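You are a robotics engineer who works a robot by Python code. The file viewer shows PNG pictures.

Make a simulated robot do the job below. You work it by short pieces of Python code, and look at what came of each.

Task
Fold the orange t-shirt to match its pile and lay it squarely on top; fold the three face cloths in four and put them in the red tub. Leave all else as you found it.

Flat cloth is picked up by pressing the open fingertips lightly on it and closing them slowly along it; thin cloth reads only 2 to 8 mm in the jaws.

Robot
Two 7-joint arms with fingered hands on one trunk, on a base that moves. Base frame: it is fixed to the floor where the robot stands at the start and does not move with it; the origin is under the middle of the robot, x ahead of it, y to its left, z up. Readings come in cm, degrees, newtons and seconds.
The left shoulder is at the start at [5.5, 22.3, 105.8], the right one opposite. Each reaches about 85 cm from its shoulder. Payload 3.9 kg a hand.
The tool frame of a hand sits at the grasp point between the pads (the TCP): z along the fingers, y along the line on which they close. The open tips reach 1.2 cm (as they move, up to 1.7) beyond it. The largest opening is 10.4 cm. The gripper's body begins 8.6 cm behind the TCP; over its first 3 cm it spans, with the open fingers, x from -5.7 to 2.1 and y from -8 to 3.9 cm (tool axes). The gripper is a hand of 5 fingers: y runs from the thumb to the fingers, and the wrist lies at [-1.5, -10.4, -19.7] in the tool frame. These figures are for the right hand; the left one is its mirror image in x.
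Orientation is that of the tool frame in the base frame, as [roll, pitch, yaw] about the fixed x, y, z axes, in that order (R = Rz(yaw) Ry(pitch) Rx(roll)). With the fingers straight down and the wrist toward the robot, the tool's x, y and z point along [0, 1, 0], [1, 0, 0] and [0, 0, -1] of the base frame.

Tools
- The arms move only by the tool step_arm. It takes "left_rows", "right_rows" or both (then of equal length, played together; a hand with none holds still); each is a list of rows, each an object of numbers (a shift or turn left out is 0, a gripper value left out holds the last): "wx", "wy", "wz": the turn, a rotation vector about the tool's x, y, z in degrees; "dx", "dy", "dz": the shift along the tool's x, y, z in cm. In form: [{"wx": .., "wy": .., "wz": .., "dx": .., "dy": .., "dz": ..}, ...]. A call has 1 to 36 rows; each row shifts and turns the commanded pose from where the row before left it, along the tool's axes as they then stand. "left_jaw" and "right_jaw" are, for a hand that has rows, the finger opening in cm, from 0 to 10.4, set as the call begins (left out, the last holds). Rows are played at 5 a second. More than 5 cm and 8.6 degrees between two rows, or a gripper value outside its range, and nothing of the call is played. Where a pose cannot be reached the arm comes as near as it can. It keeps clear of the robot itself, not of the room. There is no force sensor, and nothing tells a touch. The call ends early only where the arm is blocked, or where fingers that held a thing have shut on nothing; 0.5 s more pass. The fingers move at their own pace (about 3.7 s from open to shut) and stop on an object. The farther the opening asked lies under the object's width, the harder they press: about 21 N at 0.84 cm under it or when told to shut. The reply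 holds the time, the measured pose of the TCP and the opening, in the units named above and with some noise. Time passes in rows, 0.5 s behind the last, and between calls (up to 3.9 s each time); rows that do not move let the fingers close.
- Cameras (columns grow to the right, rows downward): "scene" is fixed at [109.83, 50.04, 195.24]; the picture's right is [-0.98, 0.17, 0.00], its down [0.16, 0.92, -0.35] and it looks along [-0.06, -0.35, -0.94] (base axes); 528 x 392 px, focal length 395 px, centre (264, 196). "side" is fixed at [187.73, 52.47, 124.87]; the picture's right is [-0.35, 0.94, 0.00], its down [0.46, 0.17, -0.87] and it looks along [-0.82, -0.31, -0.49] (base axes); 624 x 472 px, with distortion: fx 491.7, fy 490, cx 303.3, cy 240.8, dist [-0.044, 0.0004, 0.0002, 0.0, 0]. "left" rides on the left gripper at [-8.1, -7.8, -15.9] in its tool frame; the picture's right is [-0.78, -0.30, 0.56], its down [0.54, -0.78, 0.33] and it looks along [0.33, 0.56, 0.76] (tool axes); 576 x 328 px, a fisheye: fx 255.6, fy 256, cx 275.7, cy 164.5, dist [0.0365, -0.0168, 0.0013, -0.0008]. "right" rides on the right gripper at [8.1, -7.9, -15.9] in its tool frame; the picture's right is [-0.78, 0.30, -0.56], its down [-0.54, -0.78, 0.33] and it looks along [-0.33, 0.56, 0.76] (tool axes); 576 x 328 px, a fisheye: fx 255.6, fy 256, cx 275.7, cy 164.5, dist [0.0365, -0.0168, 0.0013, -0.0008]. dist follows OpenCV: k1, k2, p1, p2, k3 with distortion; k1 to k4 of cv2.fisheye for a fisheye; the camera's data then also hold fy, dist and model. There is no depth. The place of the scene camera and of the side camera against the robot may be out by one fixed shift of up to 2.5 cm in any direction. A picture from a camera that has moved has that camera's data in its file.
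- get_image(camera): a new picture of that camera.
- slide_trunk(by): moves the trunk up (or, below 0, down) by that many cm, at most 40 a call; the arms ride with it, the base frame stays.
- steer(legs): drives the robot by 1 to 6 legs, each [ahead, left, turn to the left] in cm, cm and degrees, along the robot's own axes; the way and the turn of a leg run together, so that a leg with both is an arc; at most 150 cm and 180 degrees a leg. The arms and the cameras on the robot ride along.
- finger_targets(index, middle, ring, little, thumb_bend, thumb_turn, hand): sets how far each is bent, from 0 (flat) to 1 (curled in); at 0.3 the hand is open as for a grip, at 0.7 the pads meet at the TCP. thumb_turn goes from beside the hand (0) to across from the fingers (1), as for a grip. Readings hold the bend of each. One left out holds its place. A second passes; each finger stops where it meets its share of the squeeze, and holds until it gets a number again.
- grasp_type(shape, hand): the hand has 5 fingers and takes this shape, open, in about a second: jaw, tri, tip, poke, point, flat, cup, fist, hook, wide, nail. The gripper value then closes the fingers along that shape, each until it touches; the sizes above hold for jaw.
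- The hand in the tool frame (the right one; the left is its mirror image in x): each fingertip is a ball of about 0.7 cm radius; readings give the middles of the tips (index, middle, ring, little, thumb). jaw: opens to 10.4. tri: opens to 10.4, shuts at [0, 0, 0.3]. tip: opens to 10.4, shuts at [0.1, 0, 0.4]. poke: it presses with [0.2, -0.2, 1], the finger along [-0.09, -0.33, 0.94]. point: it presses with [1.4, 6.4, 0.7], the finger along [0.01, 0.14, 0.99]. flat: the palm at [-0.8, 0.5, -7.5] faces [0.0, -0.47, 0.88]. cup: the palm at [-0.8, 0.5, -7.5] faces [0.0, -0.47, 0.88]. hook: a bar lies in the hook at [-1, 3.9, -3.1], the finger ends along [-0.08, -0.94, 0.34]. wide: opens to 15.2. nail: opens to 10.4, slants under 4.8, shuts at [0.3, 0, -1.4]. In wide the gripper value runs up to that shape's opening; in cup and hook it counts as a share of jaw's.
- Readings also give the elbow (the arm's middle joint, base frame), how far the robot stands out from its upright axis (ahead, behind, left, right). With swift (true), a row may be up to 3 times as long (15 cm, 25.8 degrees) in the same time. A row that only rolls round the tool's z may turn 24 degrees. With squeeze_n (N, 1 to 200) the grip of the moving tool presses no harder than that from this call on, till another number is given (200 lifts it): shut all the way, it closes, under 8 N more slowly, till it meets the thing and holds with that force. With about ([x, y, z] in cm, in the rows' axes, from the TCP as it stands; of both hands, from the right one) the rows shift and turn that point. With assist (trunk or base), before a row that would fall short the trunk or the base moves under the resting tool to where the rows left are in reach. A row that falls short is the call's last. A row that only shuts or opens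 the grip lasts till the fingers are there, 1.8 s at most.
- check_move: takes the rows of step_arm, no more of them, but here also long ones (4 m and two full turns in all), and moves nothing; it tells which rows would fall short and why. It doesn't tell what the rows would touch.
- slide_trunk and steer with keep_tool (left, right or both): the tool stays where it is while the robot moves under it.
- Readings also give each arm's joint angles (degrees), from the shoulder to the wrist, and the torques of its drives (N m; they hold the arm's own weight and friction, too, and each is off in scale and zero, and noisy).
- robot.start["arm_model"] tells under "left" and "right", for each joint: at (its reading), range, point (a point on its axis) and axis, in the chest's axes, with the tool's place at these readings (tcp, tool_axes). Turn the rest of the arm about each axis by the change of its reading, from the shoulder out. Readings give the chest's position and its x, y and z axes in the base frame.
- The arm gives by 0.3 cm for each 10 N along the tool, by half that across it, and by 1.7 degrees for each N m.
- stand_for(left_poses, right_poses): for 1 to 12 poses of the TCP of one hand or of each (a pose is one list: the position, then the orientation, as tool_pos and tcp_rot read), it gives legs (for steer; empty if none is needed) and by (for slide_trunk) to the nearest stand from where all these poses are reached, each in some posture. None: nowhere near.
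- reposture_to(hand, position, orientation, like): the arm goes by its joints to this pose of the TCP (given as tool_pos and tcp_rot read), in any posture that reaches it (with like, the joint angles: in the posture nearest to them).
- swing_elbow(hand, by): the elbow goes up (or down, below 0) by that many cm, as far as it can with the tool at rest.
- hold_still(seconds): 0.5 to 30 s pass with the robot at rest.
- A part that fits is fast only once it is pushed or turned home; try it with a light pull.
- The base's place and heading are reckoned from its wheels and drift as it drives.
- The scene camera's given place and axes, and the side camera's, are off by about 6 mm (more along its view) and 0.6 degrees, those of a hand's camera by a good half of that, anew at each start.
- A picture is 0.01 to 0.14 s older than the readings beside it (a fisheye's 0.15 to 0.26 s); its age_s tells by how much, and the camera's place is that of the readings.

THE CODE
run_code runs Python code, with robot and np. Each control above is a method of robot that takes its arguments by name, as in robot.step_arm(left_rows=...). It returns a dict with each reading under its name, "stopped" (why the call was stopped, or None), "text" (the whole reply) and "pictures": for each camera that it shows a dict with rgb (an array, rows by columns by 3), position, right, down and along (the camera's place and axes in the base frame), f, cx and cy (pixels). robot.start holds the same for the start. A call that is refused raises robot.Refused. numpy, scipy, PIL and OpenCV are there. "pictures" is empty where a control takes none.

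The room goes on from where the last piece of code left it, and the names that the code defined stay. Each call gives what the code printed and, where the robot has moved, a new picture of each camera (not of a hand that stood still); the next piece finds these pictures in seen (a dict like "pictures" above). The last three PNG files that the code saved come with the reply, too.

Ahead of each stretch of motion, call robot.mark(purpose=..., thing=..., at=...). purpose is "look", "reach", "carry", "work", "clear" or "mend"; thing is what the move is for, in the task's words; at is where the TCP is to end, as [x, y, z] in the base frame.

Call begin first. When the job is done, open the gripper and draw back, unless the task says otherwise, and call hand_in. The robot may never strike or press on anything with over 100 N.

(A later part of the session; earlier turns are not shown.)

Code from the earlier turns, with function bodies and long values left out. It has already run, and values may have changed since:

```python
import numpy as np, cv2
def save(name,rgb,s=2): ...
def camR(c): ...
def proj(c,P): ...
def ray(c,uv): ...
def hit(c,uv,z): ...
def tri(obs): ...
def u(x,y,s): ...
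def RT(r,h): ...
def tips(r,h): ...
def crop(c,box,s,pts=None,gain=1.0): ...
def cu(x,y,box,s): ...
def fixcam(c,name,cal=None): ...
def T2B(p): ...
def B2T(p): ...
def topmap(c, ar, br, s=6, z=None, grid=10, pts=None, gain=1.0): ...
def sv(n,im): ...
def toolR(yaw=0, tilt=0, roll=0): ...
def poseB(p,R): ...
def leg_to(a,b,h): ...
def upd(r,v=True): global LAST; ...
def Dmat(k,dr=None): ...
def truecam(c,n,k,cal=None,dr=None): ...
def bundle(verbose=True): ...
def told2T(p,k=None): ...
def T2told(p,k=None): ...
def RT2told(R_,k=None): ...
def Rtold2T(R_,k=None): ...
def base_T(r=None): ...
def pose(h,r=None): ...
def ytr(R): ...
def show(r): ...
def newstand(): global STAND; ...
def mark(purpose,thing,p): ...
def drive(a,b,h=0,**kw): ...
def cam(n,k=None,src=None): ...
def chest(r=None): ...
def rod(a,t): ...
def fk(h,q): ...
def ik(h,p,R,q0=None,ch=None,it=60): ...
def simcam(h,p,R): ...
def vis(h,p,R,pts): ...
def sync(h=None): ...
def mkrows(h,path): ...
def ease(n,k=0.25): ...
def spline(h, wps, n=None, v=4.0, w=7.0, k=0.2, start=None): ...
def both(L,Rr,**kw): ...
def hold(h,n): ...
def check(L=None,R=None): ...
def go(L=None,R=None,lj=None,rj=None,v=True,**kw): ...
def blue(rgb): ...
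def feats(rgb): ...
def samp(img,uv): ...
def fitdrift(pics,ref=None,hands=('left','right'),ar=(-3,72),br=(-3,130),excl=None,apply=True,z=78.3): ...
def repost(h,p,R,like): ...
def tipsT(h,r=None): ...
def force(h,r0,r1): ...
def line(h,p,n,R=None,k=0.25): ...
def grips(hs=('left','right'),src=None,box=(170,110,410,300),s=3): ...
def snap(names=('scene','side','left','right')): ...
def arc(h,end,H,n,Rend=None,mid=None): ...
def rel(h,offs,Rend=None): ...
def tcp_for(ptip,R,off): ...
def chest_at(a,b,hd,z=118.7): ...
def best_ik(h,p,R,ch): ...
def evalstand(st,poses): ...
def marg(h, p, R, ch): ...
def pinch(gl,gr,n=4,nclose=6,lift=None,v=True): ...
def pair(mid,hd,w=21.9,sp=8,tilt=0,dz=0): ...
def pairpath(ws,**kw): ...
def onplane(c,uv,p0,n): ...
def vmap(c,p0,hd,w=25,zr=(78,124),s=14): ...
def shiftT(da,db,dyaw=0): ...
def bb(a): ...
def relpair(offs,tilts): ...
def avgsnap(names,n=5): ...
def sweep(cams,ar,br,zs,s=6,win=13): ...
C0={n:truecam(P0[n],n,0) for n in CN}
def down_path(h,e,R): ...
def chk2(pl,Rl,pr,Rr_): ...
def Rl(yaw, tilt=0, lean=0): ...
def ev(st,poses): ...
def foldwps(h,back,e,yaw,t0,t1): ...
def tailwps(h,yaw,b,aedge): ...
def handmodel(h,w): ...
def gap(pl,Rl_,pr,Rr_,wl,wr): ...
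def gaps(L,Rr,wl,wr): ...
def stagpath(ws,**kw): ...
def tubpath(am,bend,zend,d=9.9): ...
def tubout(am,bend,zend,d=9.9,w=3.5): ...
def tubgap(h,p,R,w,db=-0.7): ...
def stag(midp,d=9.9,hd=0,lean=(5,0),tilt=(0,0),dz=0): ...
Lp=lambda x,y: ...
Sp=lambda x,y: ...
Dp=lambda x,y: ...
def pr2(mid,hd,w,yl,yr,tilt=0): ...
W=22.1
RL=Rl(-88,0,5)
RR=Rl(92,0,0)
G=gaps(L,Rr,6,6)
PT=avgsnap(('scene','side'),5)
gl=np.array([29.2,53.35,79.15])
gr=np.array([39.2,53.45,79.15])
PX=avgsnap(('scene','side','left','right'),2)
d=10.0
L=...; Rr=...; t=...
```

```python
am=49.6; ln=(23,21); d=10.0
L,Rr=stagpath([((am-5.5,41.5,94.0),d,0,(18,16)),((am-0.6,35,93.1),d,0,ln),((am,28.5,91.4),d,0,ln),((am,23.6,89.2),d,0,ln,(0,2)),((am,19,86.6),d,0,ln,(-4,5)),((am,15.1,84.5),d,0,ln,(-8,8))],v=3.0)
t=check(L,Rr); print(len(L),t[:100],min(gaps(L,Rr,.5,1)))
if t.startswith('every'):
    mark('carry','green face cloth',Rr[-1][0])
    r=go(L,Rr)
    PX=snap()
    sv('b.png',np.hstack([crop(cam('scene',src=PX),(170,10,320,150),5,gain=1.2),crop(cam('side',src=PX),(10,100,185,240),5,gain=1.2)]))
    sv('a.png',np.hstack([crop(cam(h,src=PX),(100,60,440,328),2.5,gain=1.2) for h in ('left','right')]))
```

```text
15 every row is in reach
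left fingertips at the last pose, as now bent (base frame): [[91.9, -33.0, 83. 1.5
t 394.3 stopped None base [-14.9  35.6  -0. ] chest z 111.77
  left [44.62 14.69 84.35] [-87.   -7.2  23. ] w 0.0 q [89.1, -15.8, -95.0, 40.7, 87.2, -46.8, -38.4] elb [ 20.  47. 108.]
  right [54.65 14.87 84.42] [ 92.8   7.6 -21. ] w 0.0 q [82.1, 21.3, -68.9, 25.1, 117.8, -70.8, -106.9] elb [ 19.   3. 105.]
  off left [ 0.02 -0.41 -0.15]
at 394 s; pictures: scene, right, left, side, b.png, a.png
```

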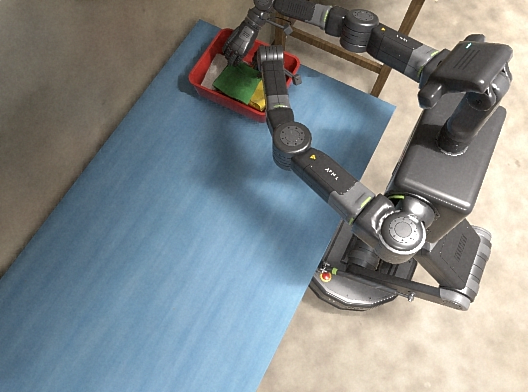

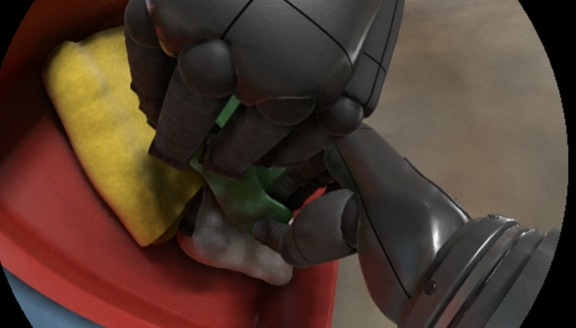

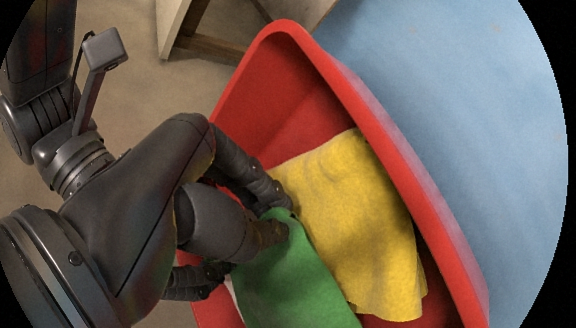

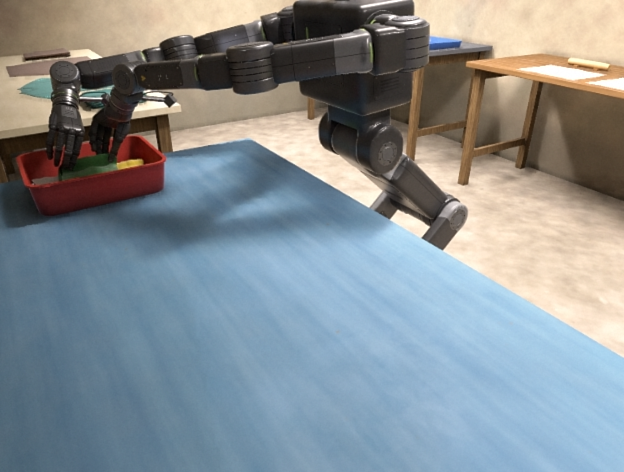

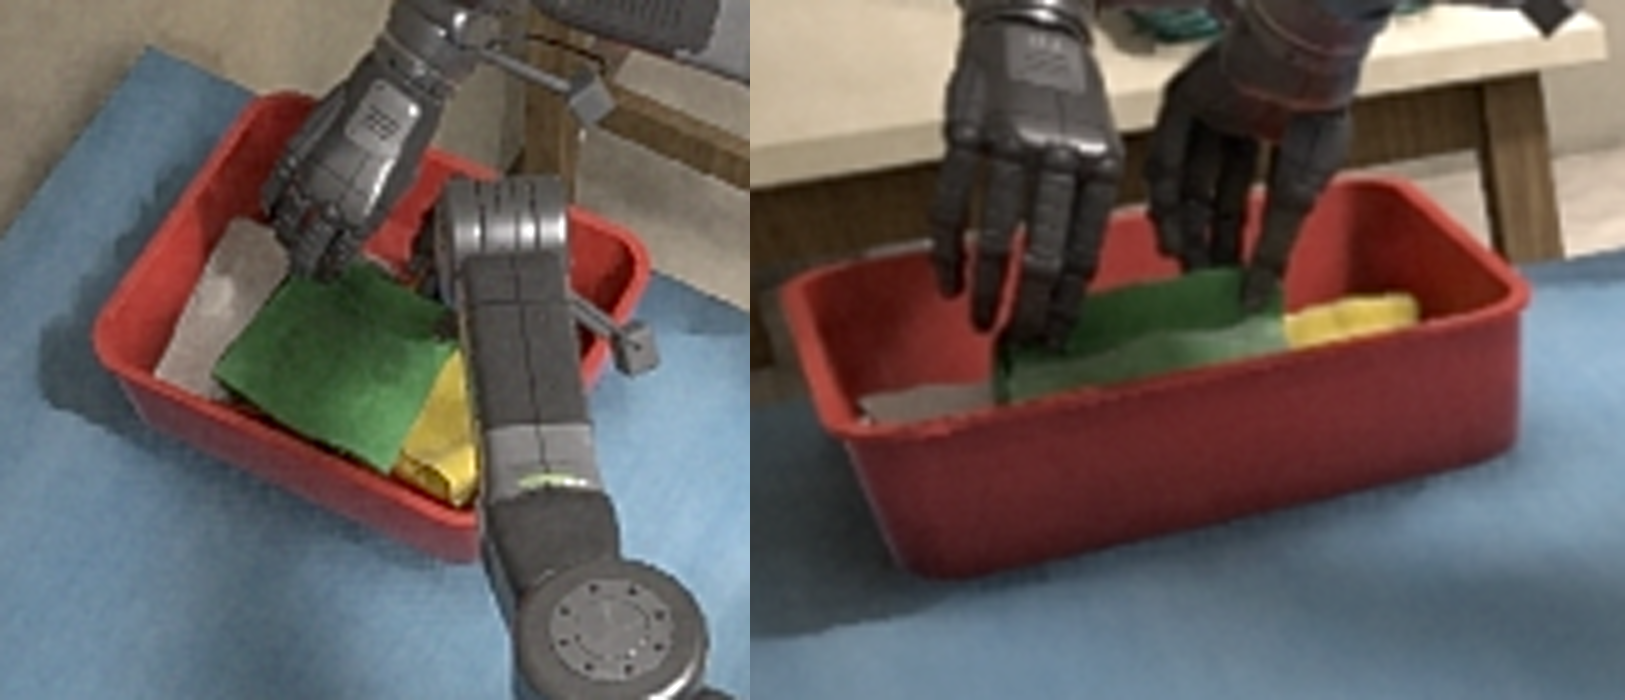

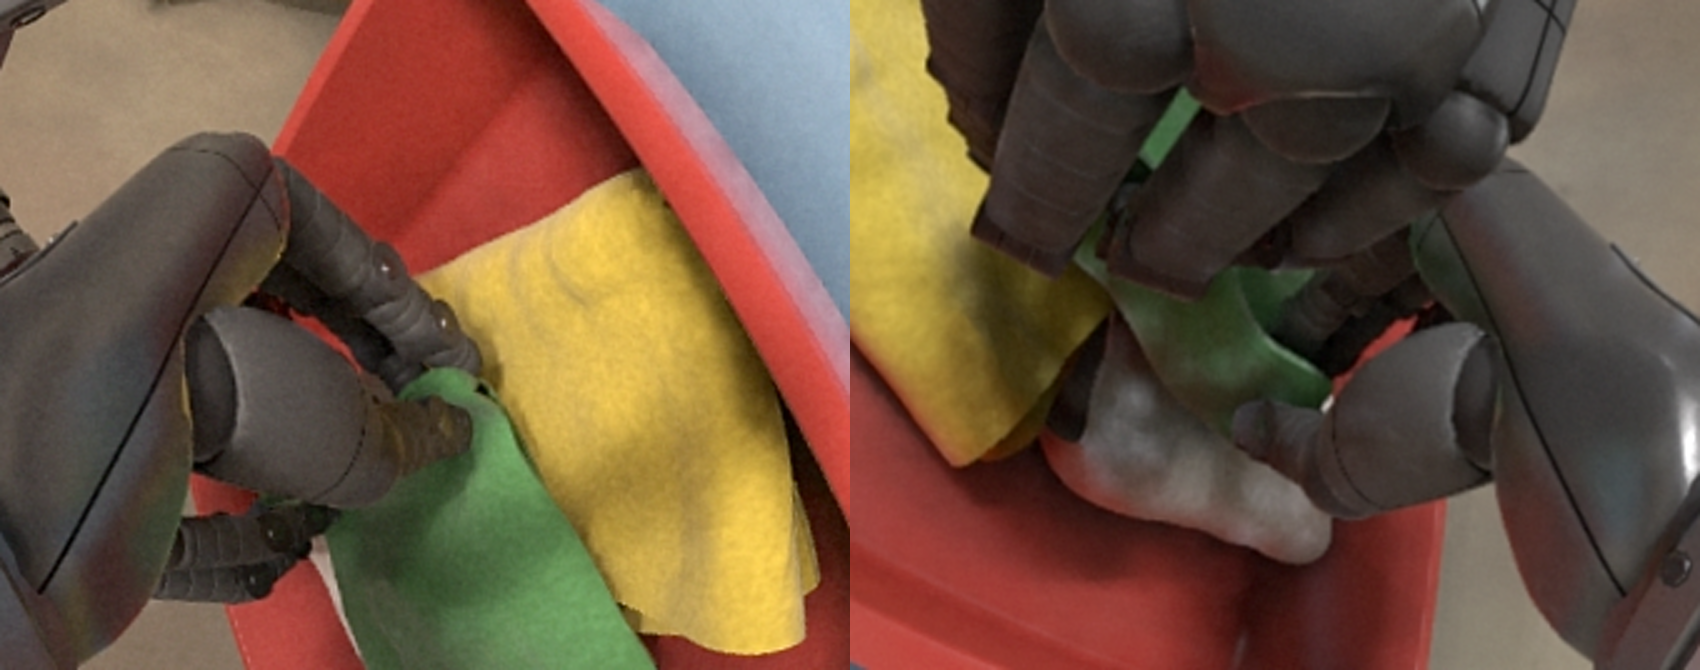

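```python
bend=15.1; zend=84.5
L,Rr=stagpath([((am,bend-0.5,zend+0.9),d,0,ln,(-6,6)),((am-0.4,bend-0.8,zend+3.6),d+.4,0,ln,(-2,2)),((am-2,bend+0.6,zend+8),d+1.5,0,(20,18)),((am-6,bend+4,96),d+3,0,(15,12))],v=2.3)
L=hold('left',2)+L; Rr=hold('right',2)+Rr
t=check(L,Rr); print(len(L),t[:100]); print(gaps(L,Rr,3.5,3.5))
print(min(tubgap('left',p,R,3.5,-1.6) for p,R in L),min(tubgap('right',p,R,3.5,-1.6) for p,R in Rr))
if t.startswith('every'):
    mark('clear','green face cloth',Rr[-1][0])
    r=go(L,Rr,3.5,3.5)
    PX=avgsnap(('scene','side','left','right'),4)
    sv('b.png',np.hstack([crop(cam('scene',src=PX),(170,10,320,150),5,gain=1.2),crop(cam('side',src=PX),(10,100,185,240),5,gain=1.2)]))
    sv('a.png',np.hstack([crop(cam(h,src=PX),(100,60,440,328),2.5,gain=1.2) for h in ('left','right')]))
```

```text
11 every row is in reach
left fingertips at the last pose, as now bent (base frame): [[88.7, -25.6, 95.
[1.5, 1.5, 1.5, 1.6, 2.0, 2.5, 3.1, 3.1, 3.2, 3.4, 3.5]
4.645254472689184 4.605392945893315
t 398.6 stopped None base [-14.9  35.6  -0. ] chest z 111.84
  left [37.16 18.94 95.92] [-90.    0.1  14.7] w 3.61 q [98.3, 3.4, -87.0, 74.0, 92.3, -54.3, -24.1] elb [ 22.  57. 113.]
  right [50.15 19.07 95.95] [ 90.1   0.1 -11.8] w 3.61 q [94.0, 27.1, -76.8, 49.4, 112.0, -75.7, -74.3] elb [ 19.  -0. 111.]
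at 399 s; pictures: scene, right, left, side, b.png, a.png
```

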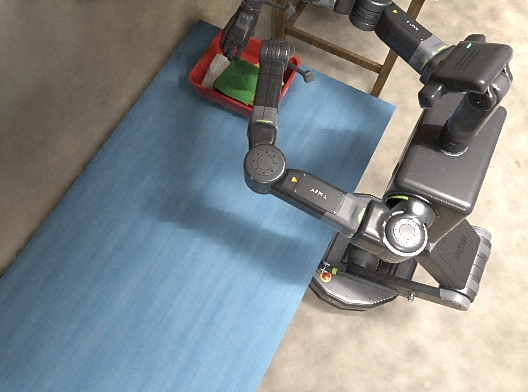

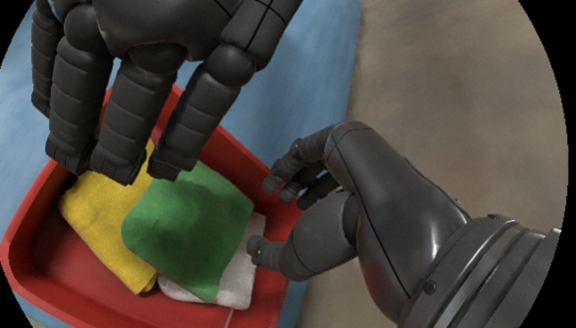

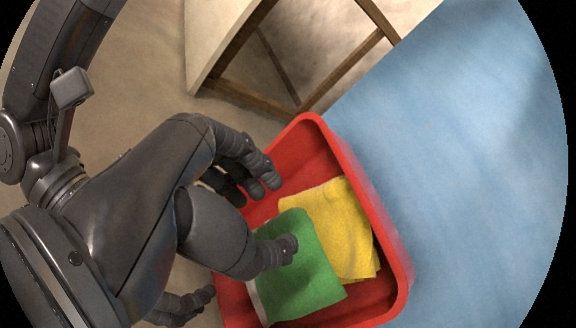

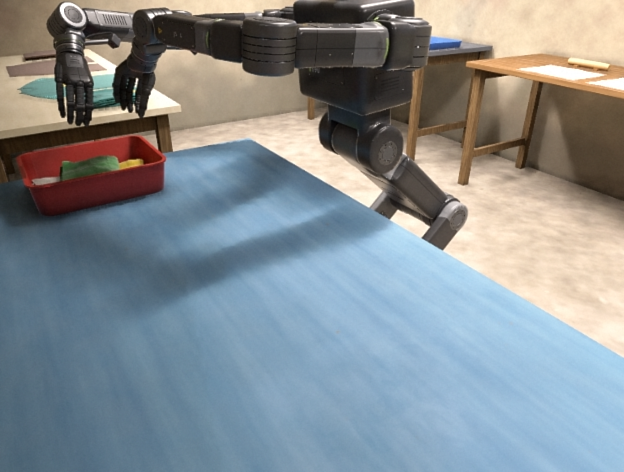

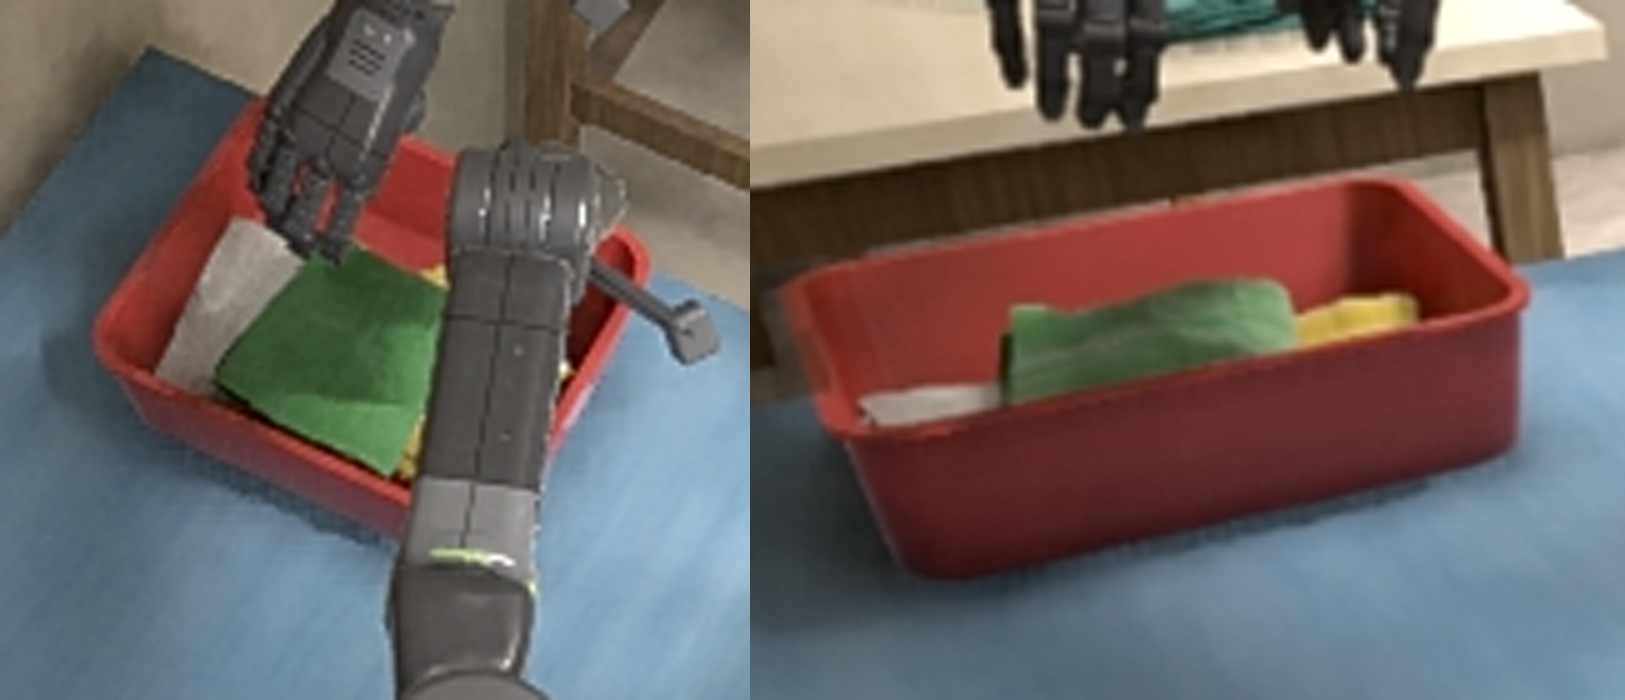

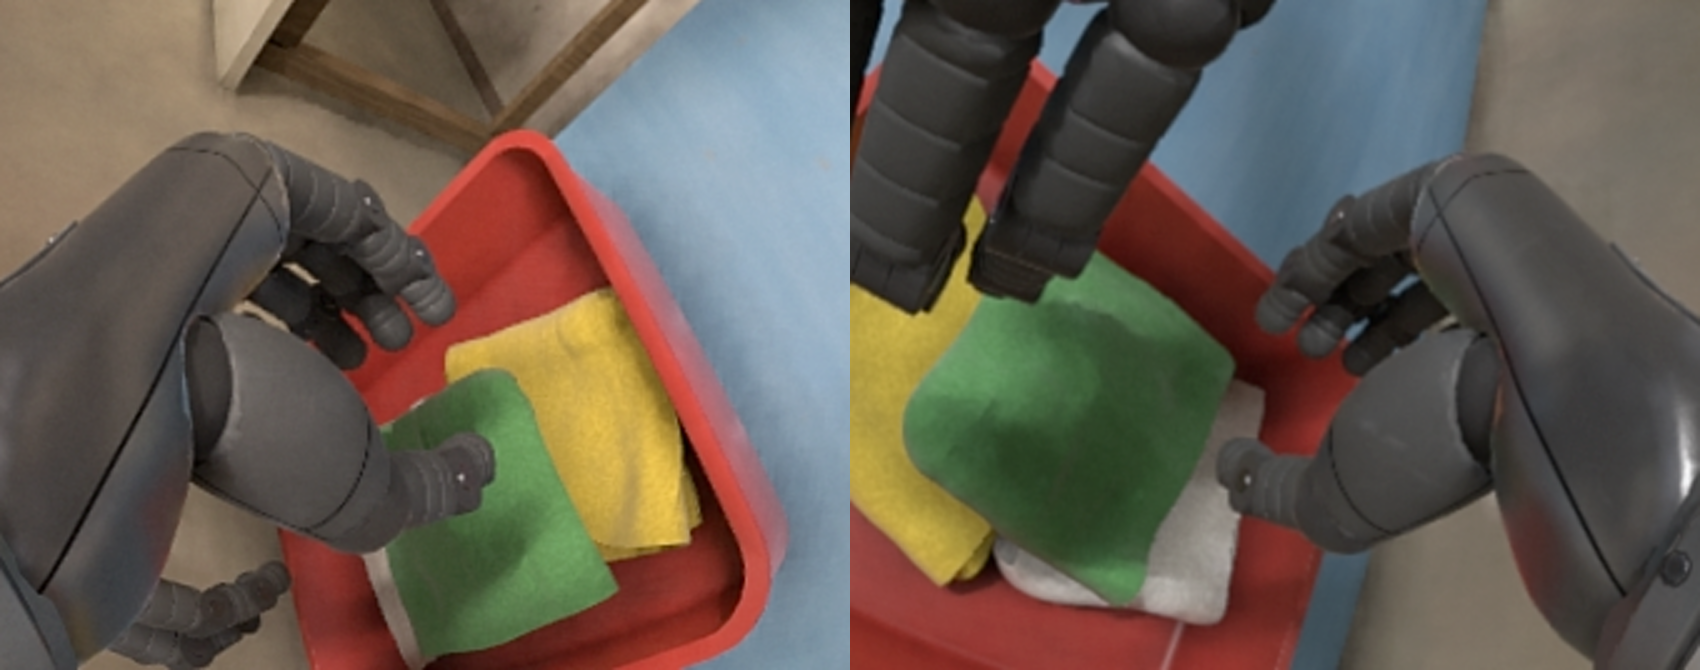

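```python
cl,cr,cs,cd=[cam(n,src=PX) for n in ('left','right','scene','side')]
H=lambda x,y:np.array([100+(x+.5)/2.5-.5,60+(y+.5)/2.5-.5]); S5=lambda x,y:np.array([170+(x+.5)/5-.5,10+(y+.5)/5-.5]); D5=lambda x,y:np.array([10+(x-750+.5)/5-.5,100+(y+.5)/5-.5])
for nm,o in [('near-left',[(cl,H(617,592)),(cs,S5(390,475))]),('far-left',[(cl,H(422,658)),(cr,H(1235-850,362)),(cs,S5(216,370))]),('far-right',[(cr,H(1135-850,600)),(cd,D5(1014,305))]),('near-right',[(cl,H(505,372)),(cr,H(908-850,440)),(cd,D5(1280,283))])]:
    P,e=tri(o); print(nm,B2T(P).round(1),e)
ims=[]
for z in (82,85):
    ims.append(np.hstack([topmap(c,(32,68),(2,32),12,grid=2,z=z,gain=1.2) for c in (cs,cl,cr,cd)]))
sv('c.png',np.vstack(ims))
```

```text
near-left [44.3 26.  81.1] [array([-1.1, -0.1]), array([0.2, 0.4])]
far-left [57.6 25.7 83.2] [array([-1.1, -0.6]), array([2.1, 1.1]), array([0.7, 1.3])]
far-right [56.2 11.9 84.4] [array([1.8, 1.2]), array([1. , 0.4])]
near-right [43.9 13.7 83.7] [array([-1.2, -0.1]), array([0.3, 0.1]), array([0.7, 0.4])]
at 399 s; pictures: c.png
```

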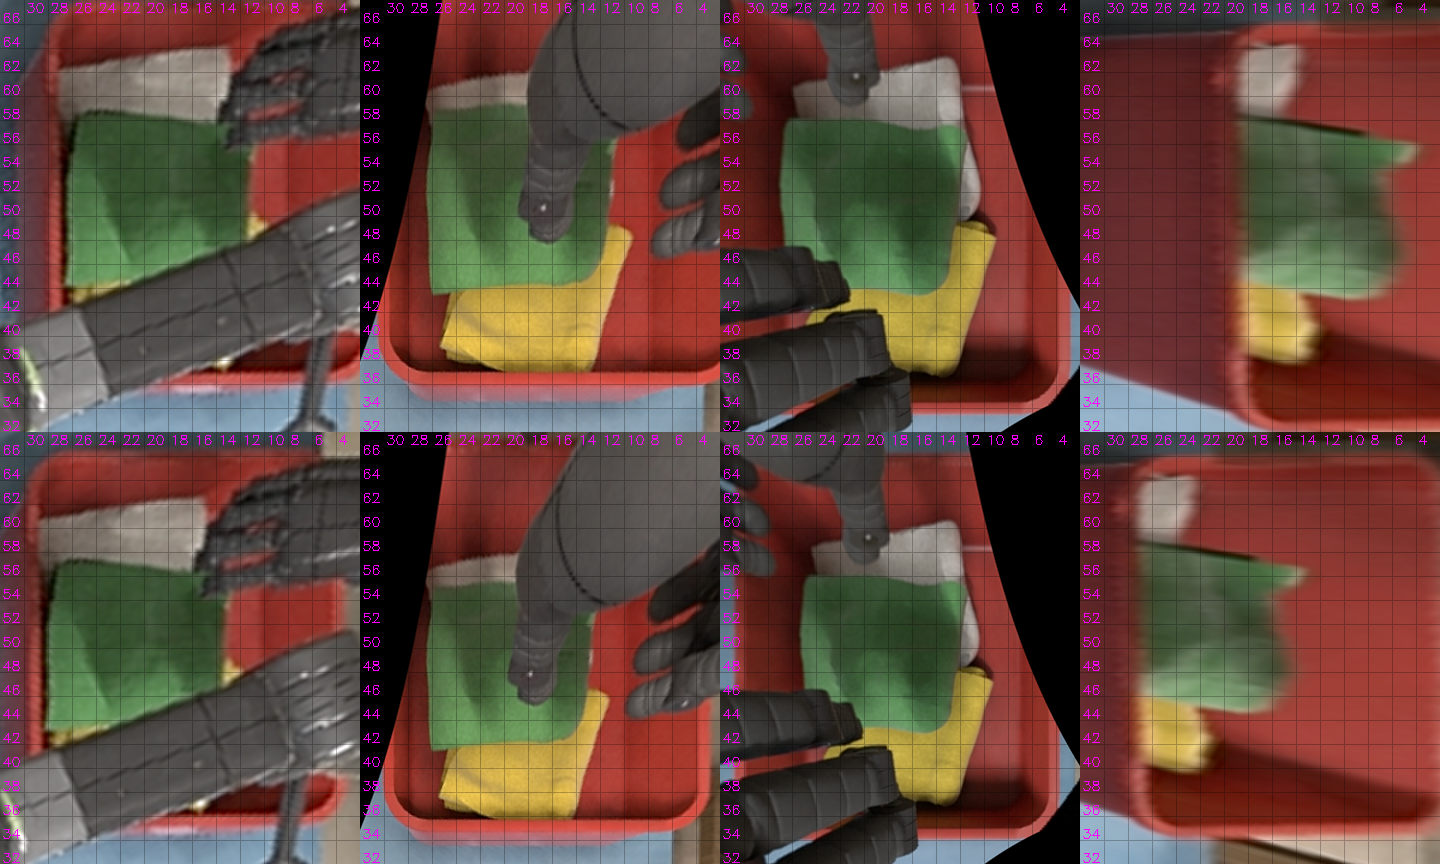

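```python
pl=np.array([24,58,102.]); pr=np.array([27,14,102.])
mark('clear','face cloths',pr)
n=13
L=spline('left',[(np.array([31,33,99.]),Rl(-70,2,9)),(pl,toolR(-25,6))],n=n)
Rr=spline('right',[(np.array([43,16,99.]),Rl(72,2,8)),(pr,toolR(30,6))],n=n)
t=check(L,Rr); print(t[:100],gaps(L,Rr,8,8))
if t.startswith('every'):
    r=go(L,Rr,8,8)
    PX=avgsnap(('scene','side','left','right'),5)
    sv('b.png',np.hstack([crop(cam('scene',src=PX),(170,10,320,150),5,gain=1.2),crop(cam('side',src=PX),(10,100,185,240),5,gain=1.2)]))
    sv('c.png',np.hstack([topmap(c,(30,70),(0,36),12,grid=2,z=85.8) for c in (C0['scene'],cam('scene',src=PX))]))
```

```text
every row is in reach
left fingertips at the last pose, as now bent (base frame): [[103.4, 10.6, 101 [4.8, 4.5, 4.3, 5.2, 7.8, 11.6, 15.0, 18.5, 22.4, 26.5, 30.8, 33.0, 33.5]
t 402.4 stopped None base [-14.9  35.6  -0. ] chest z 111.83
  left [ 24.09  57.76 101.93] [-25.2   5.9   0.2] w 7.89 q [110.1, 78.0, -84.5, 136.6, 81.4, -66.6, 38.2] elb [ -3.  89. 114.]
  right [ 27.01  14.03 102.05] [30.1  6.1 -0. ] w 7.84 q [104.9, 72.5, -80.9, 129.9, 82.8, -64.4, 31.5] elb [  0. -18. 114.]
at 402 s; pictures: scene, right, left, side, b.png, c.png
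```

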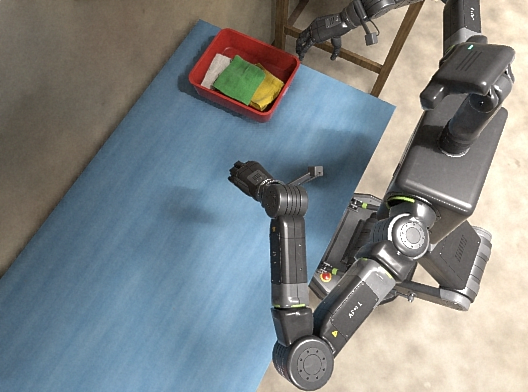

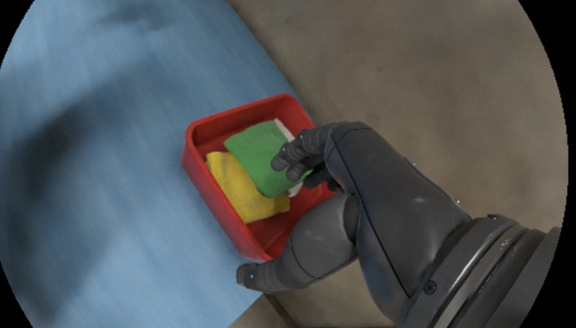

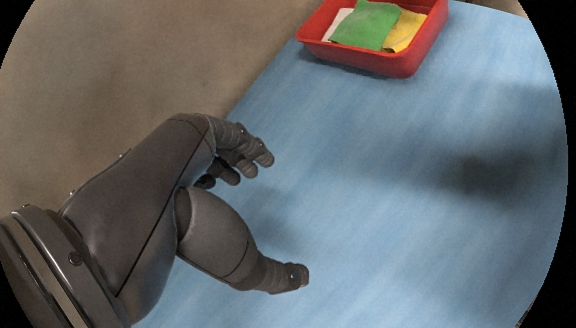

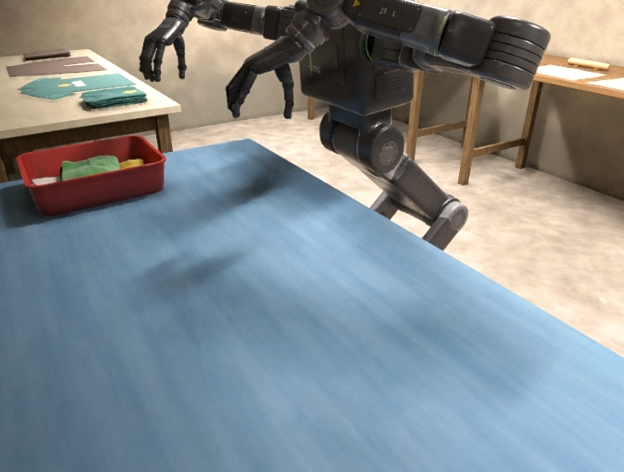

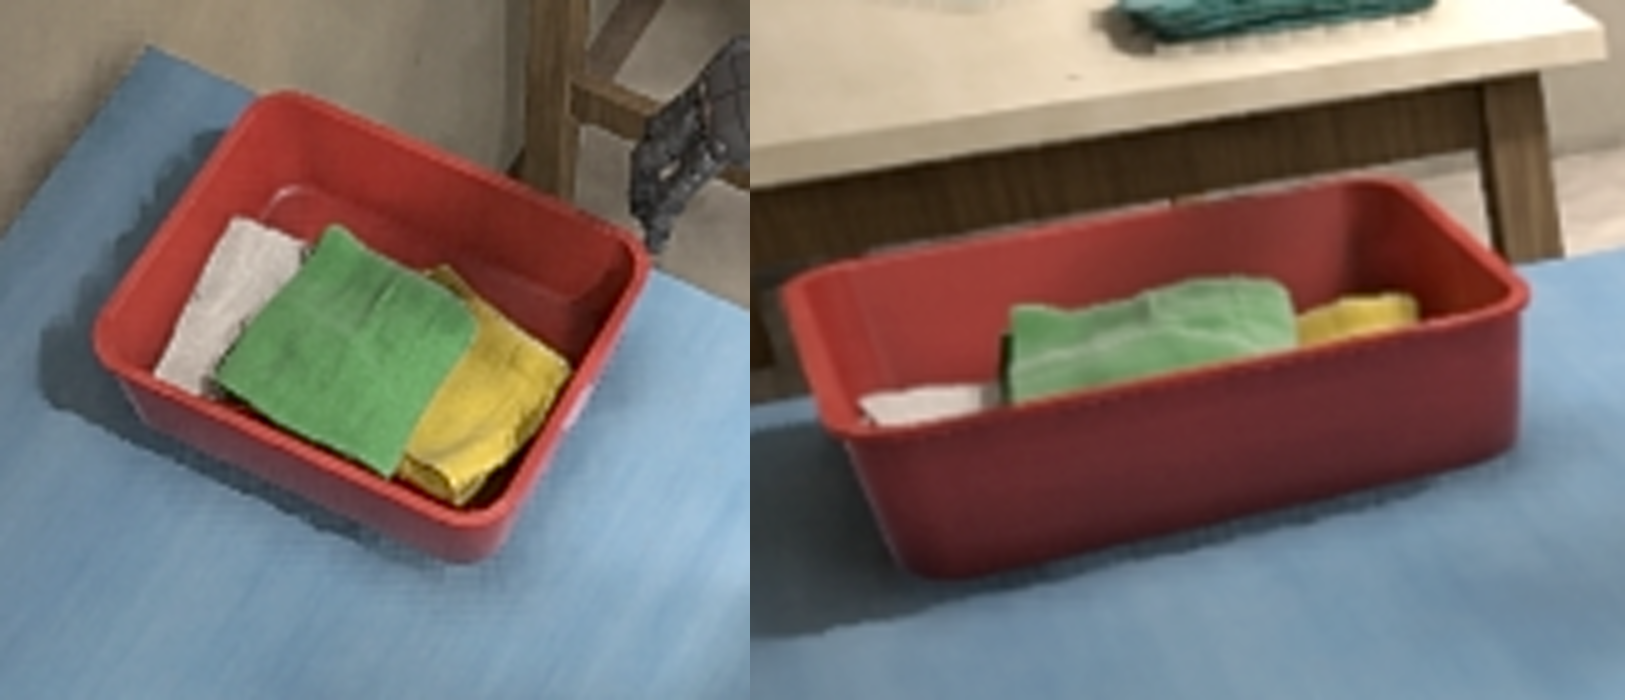

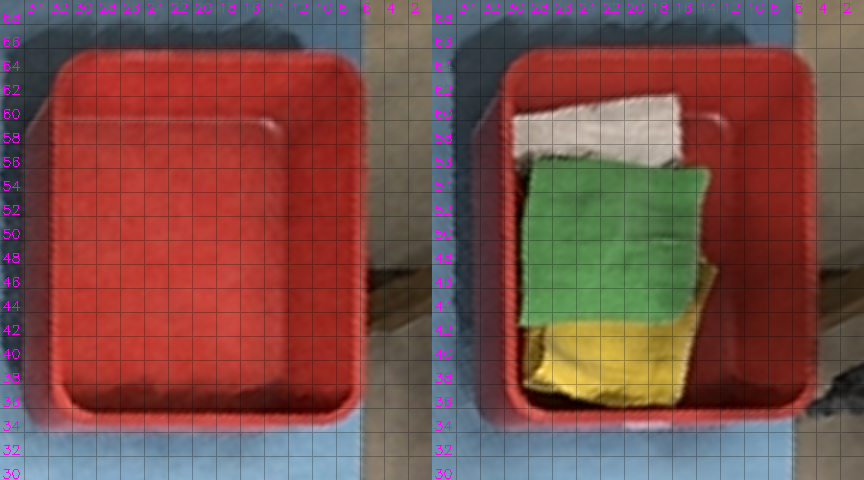

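Request:
hand_in()

```text
Handed in.
```

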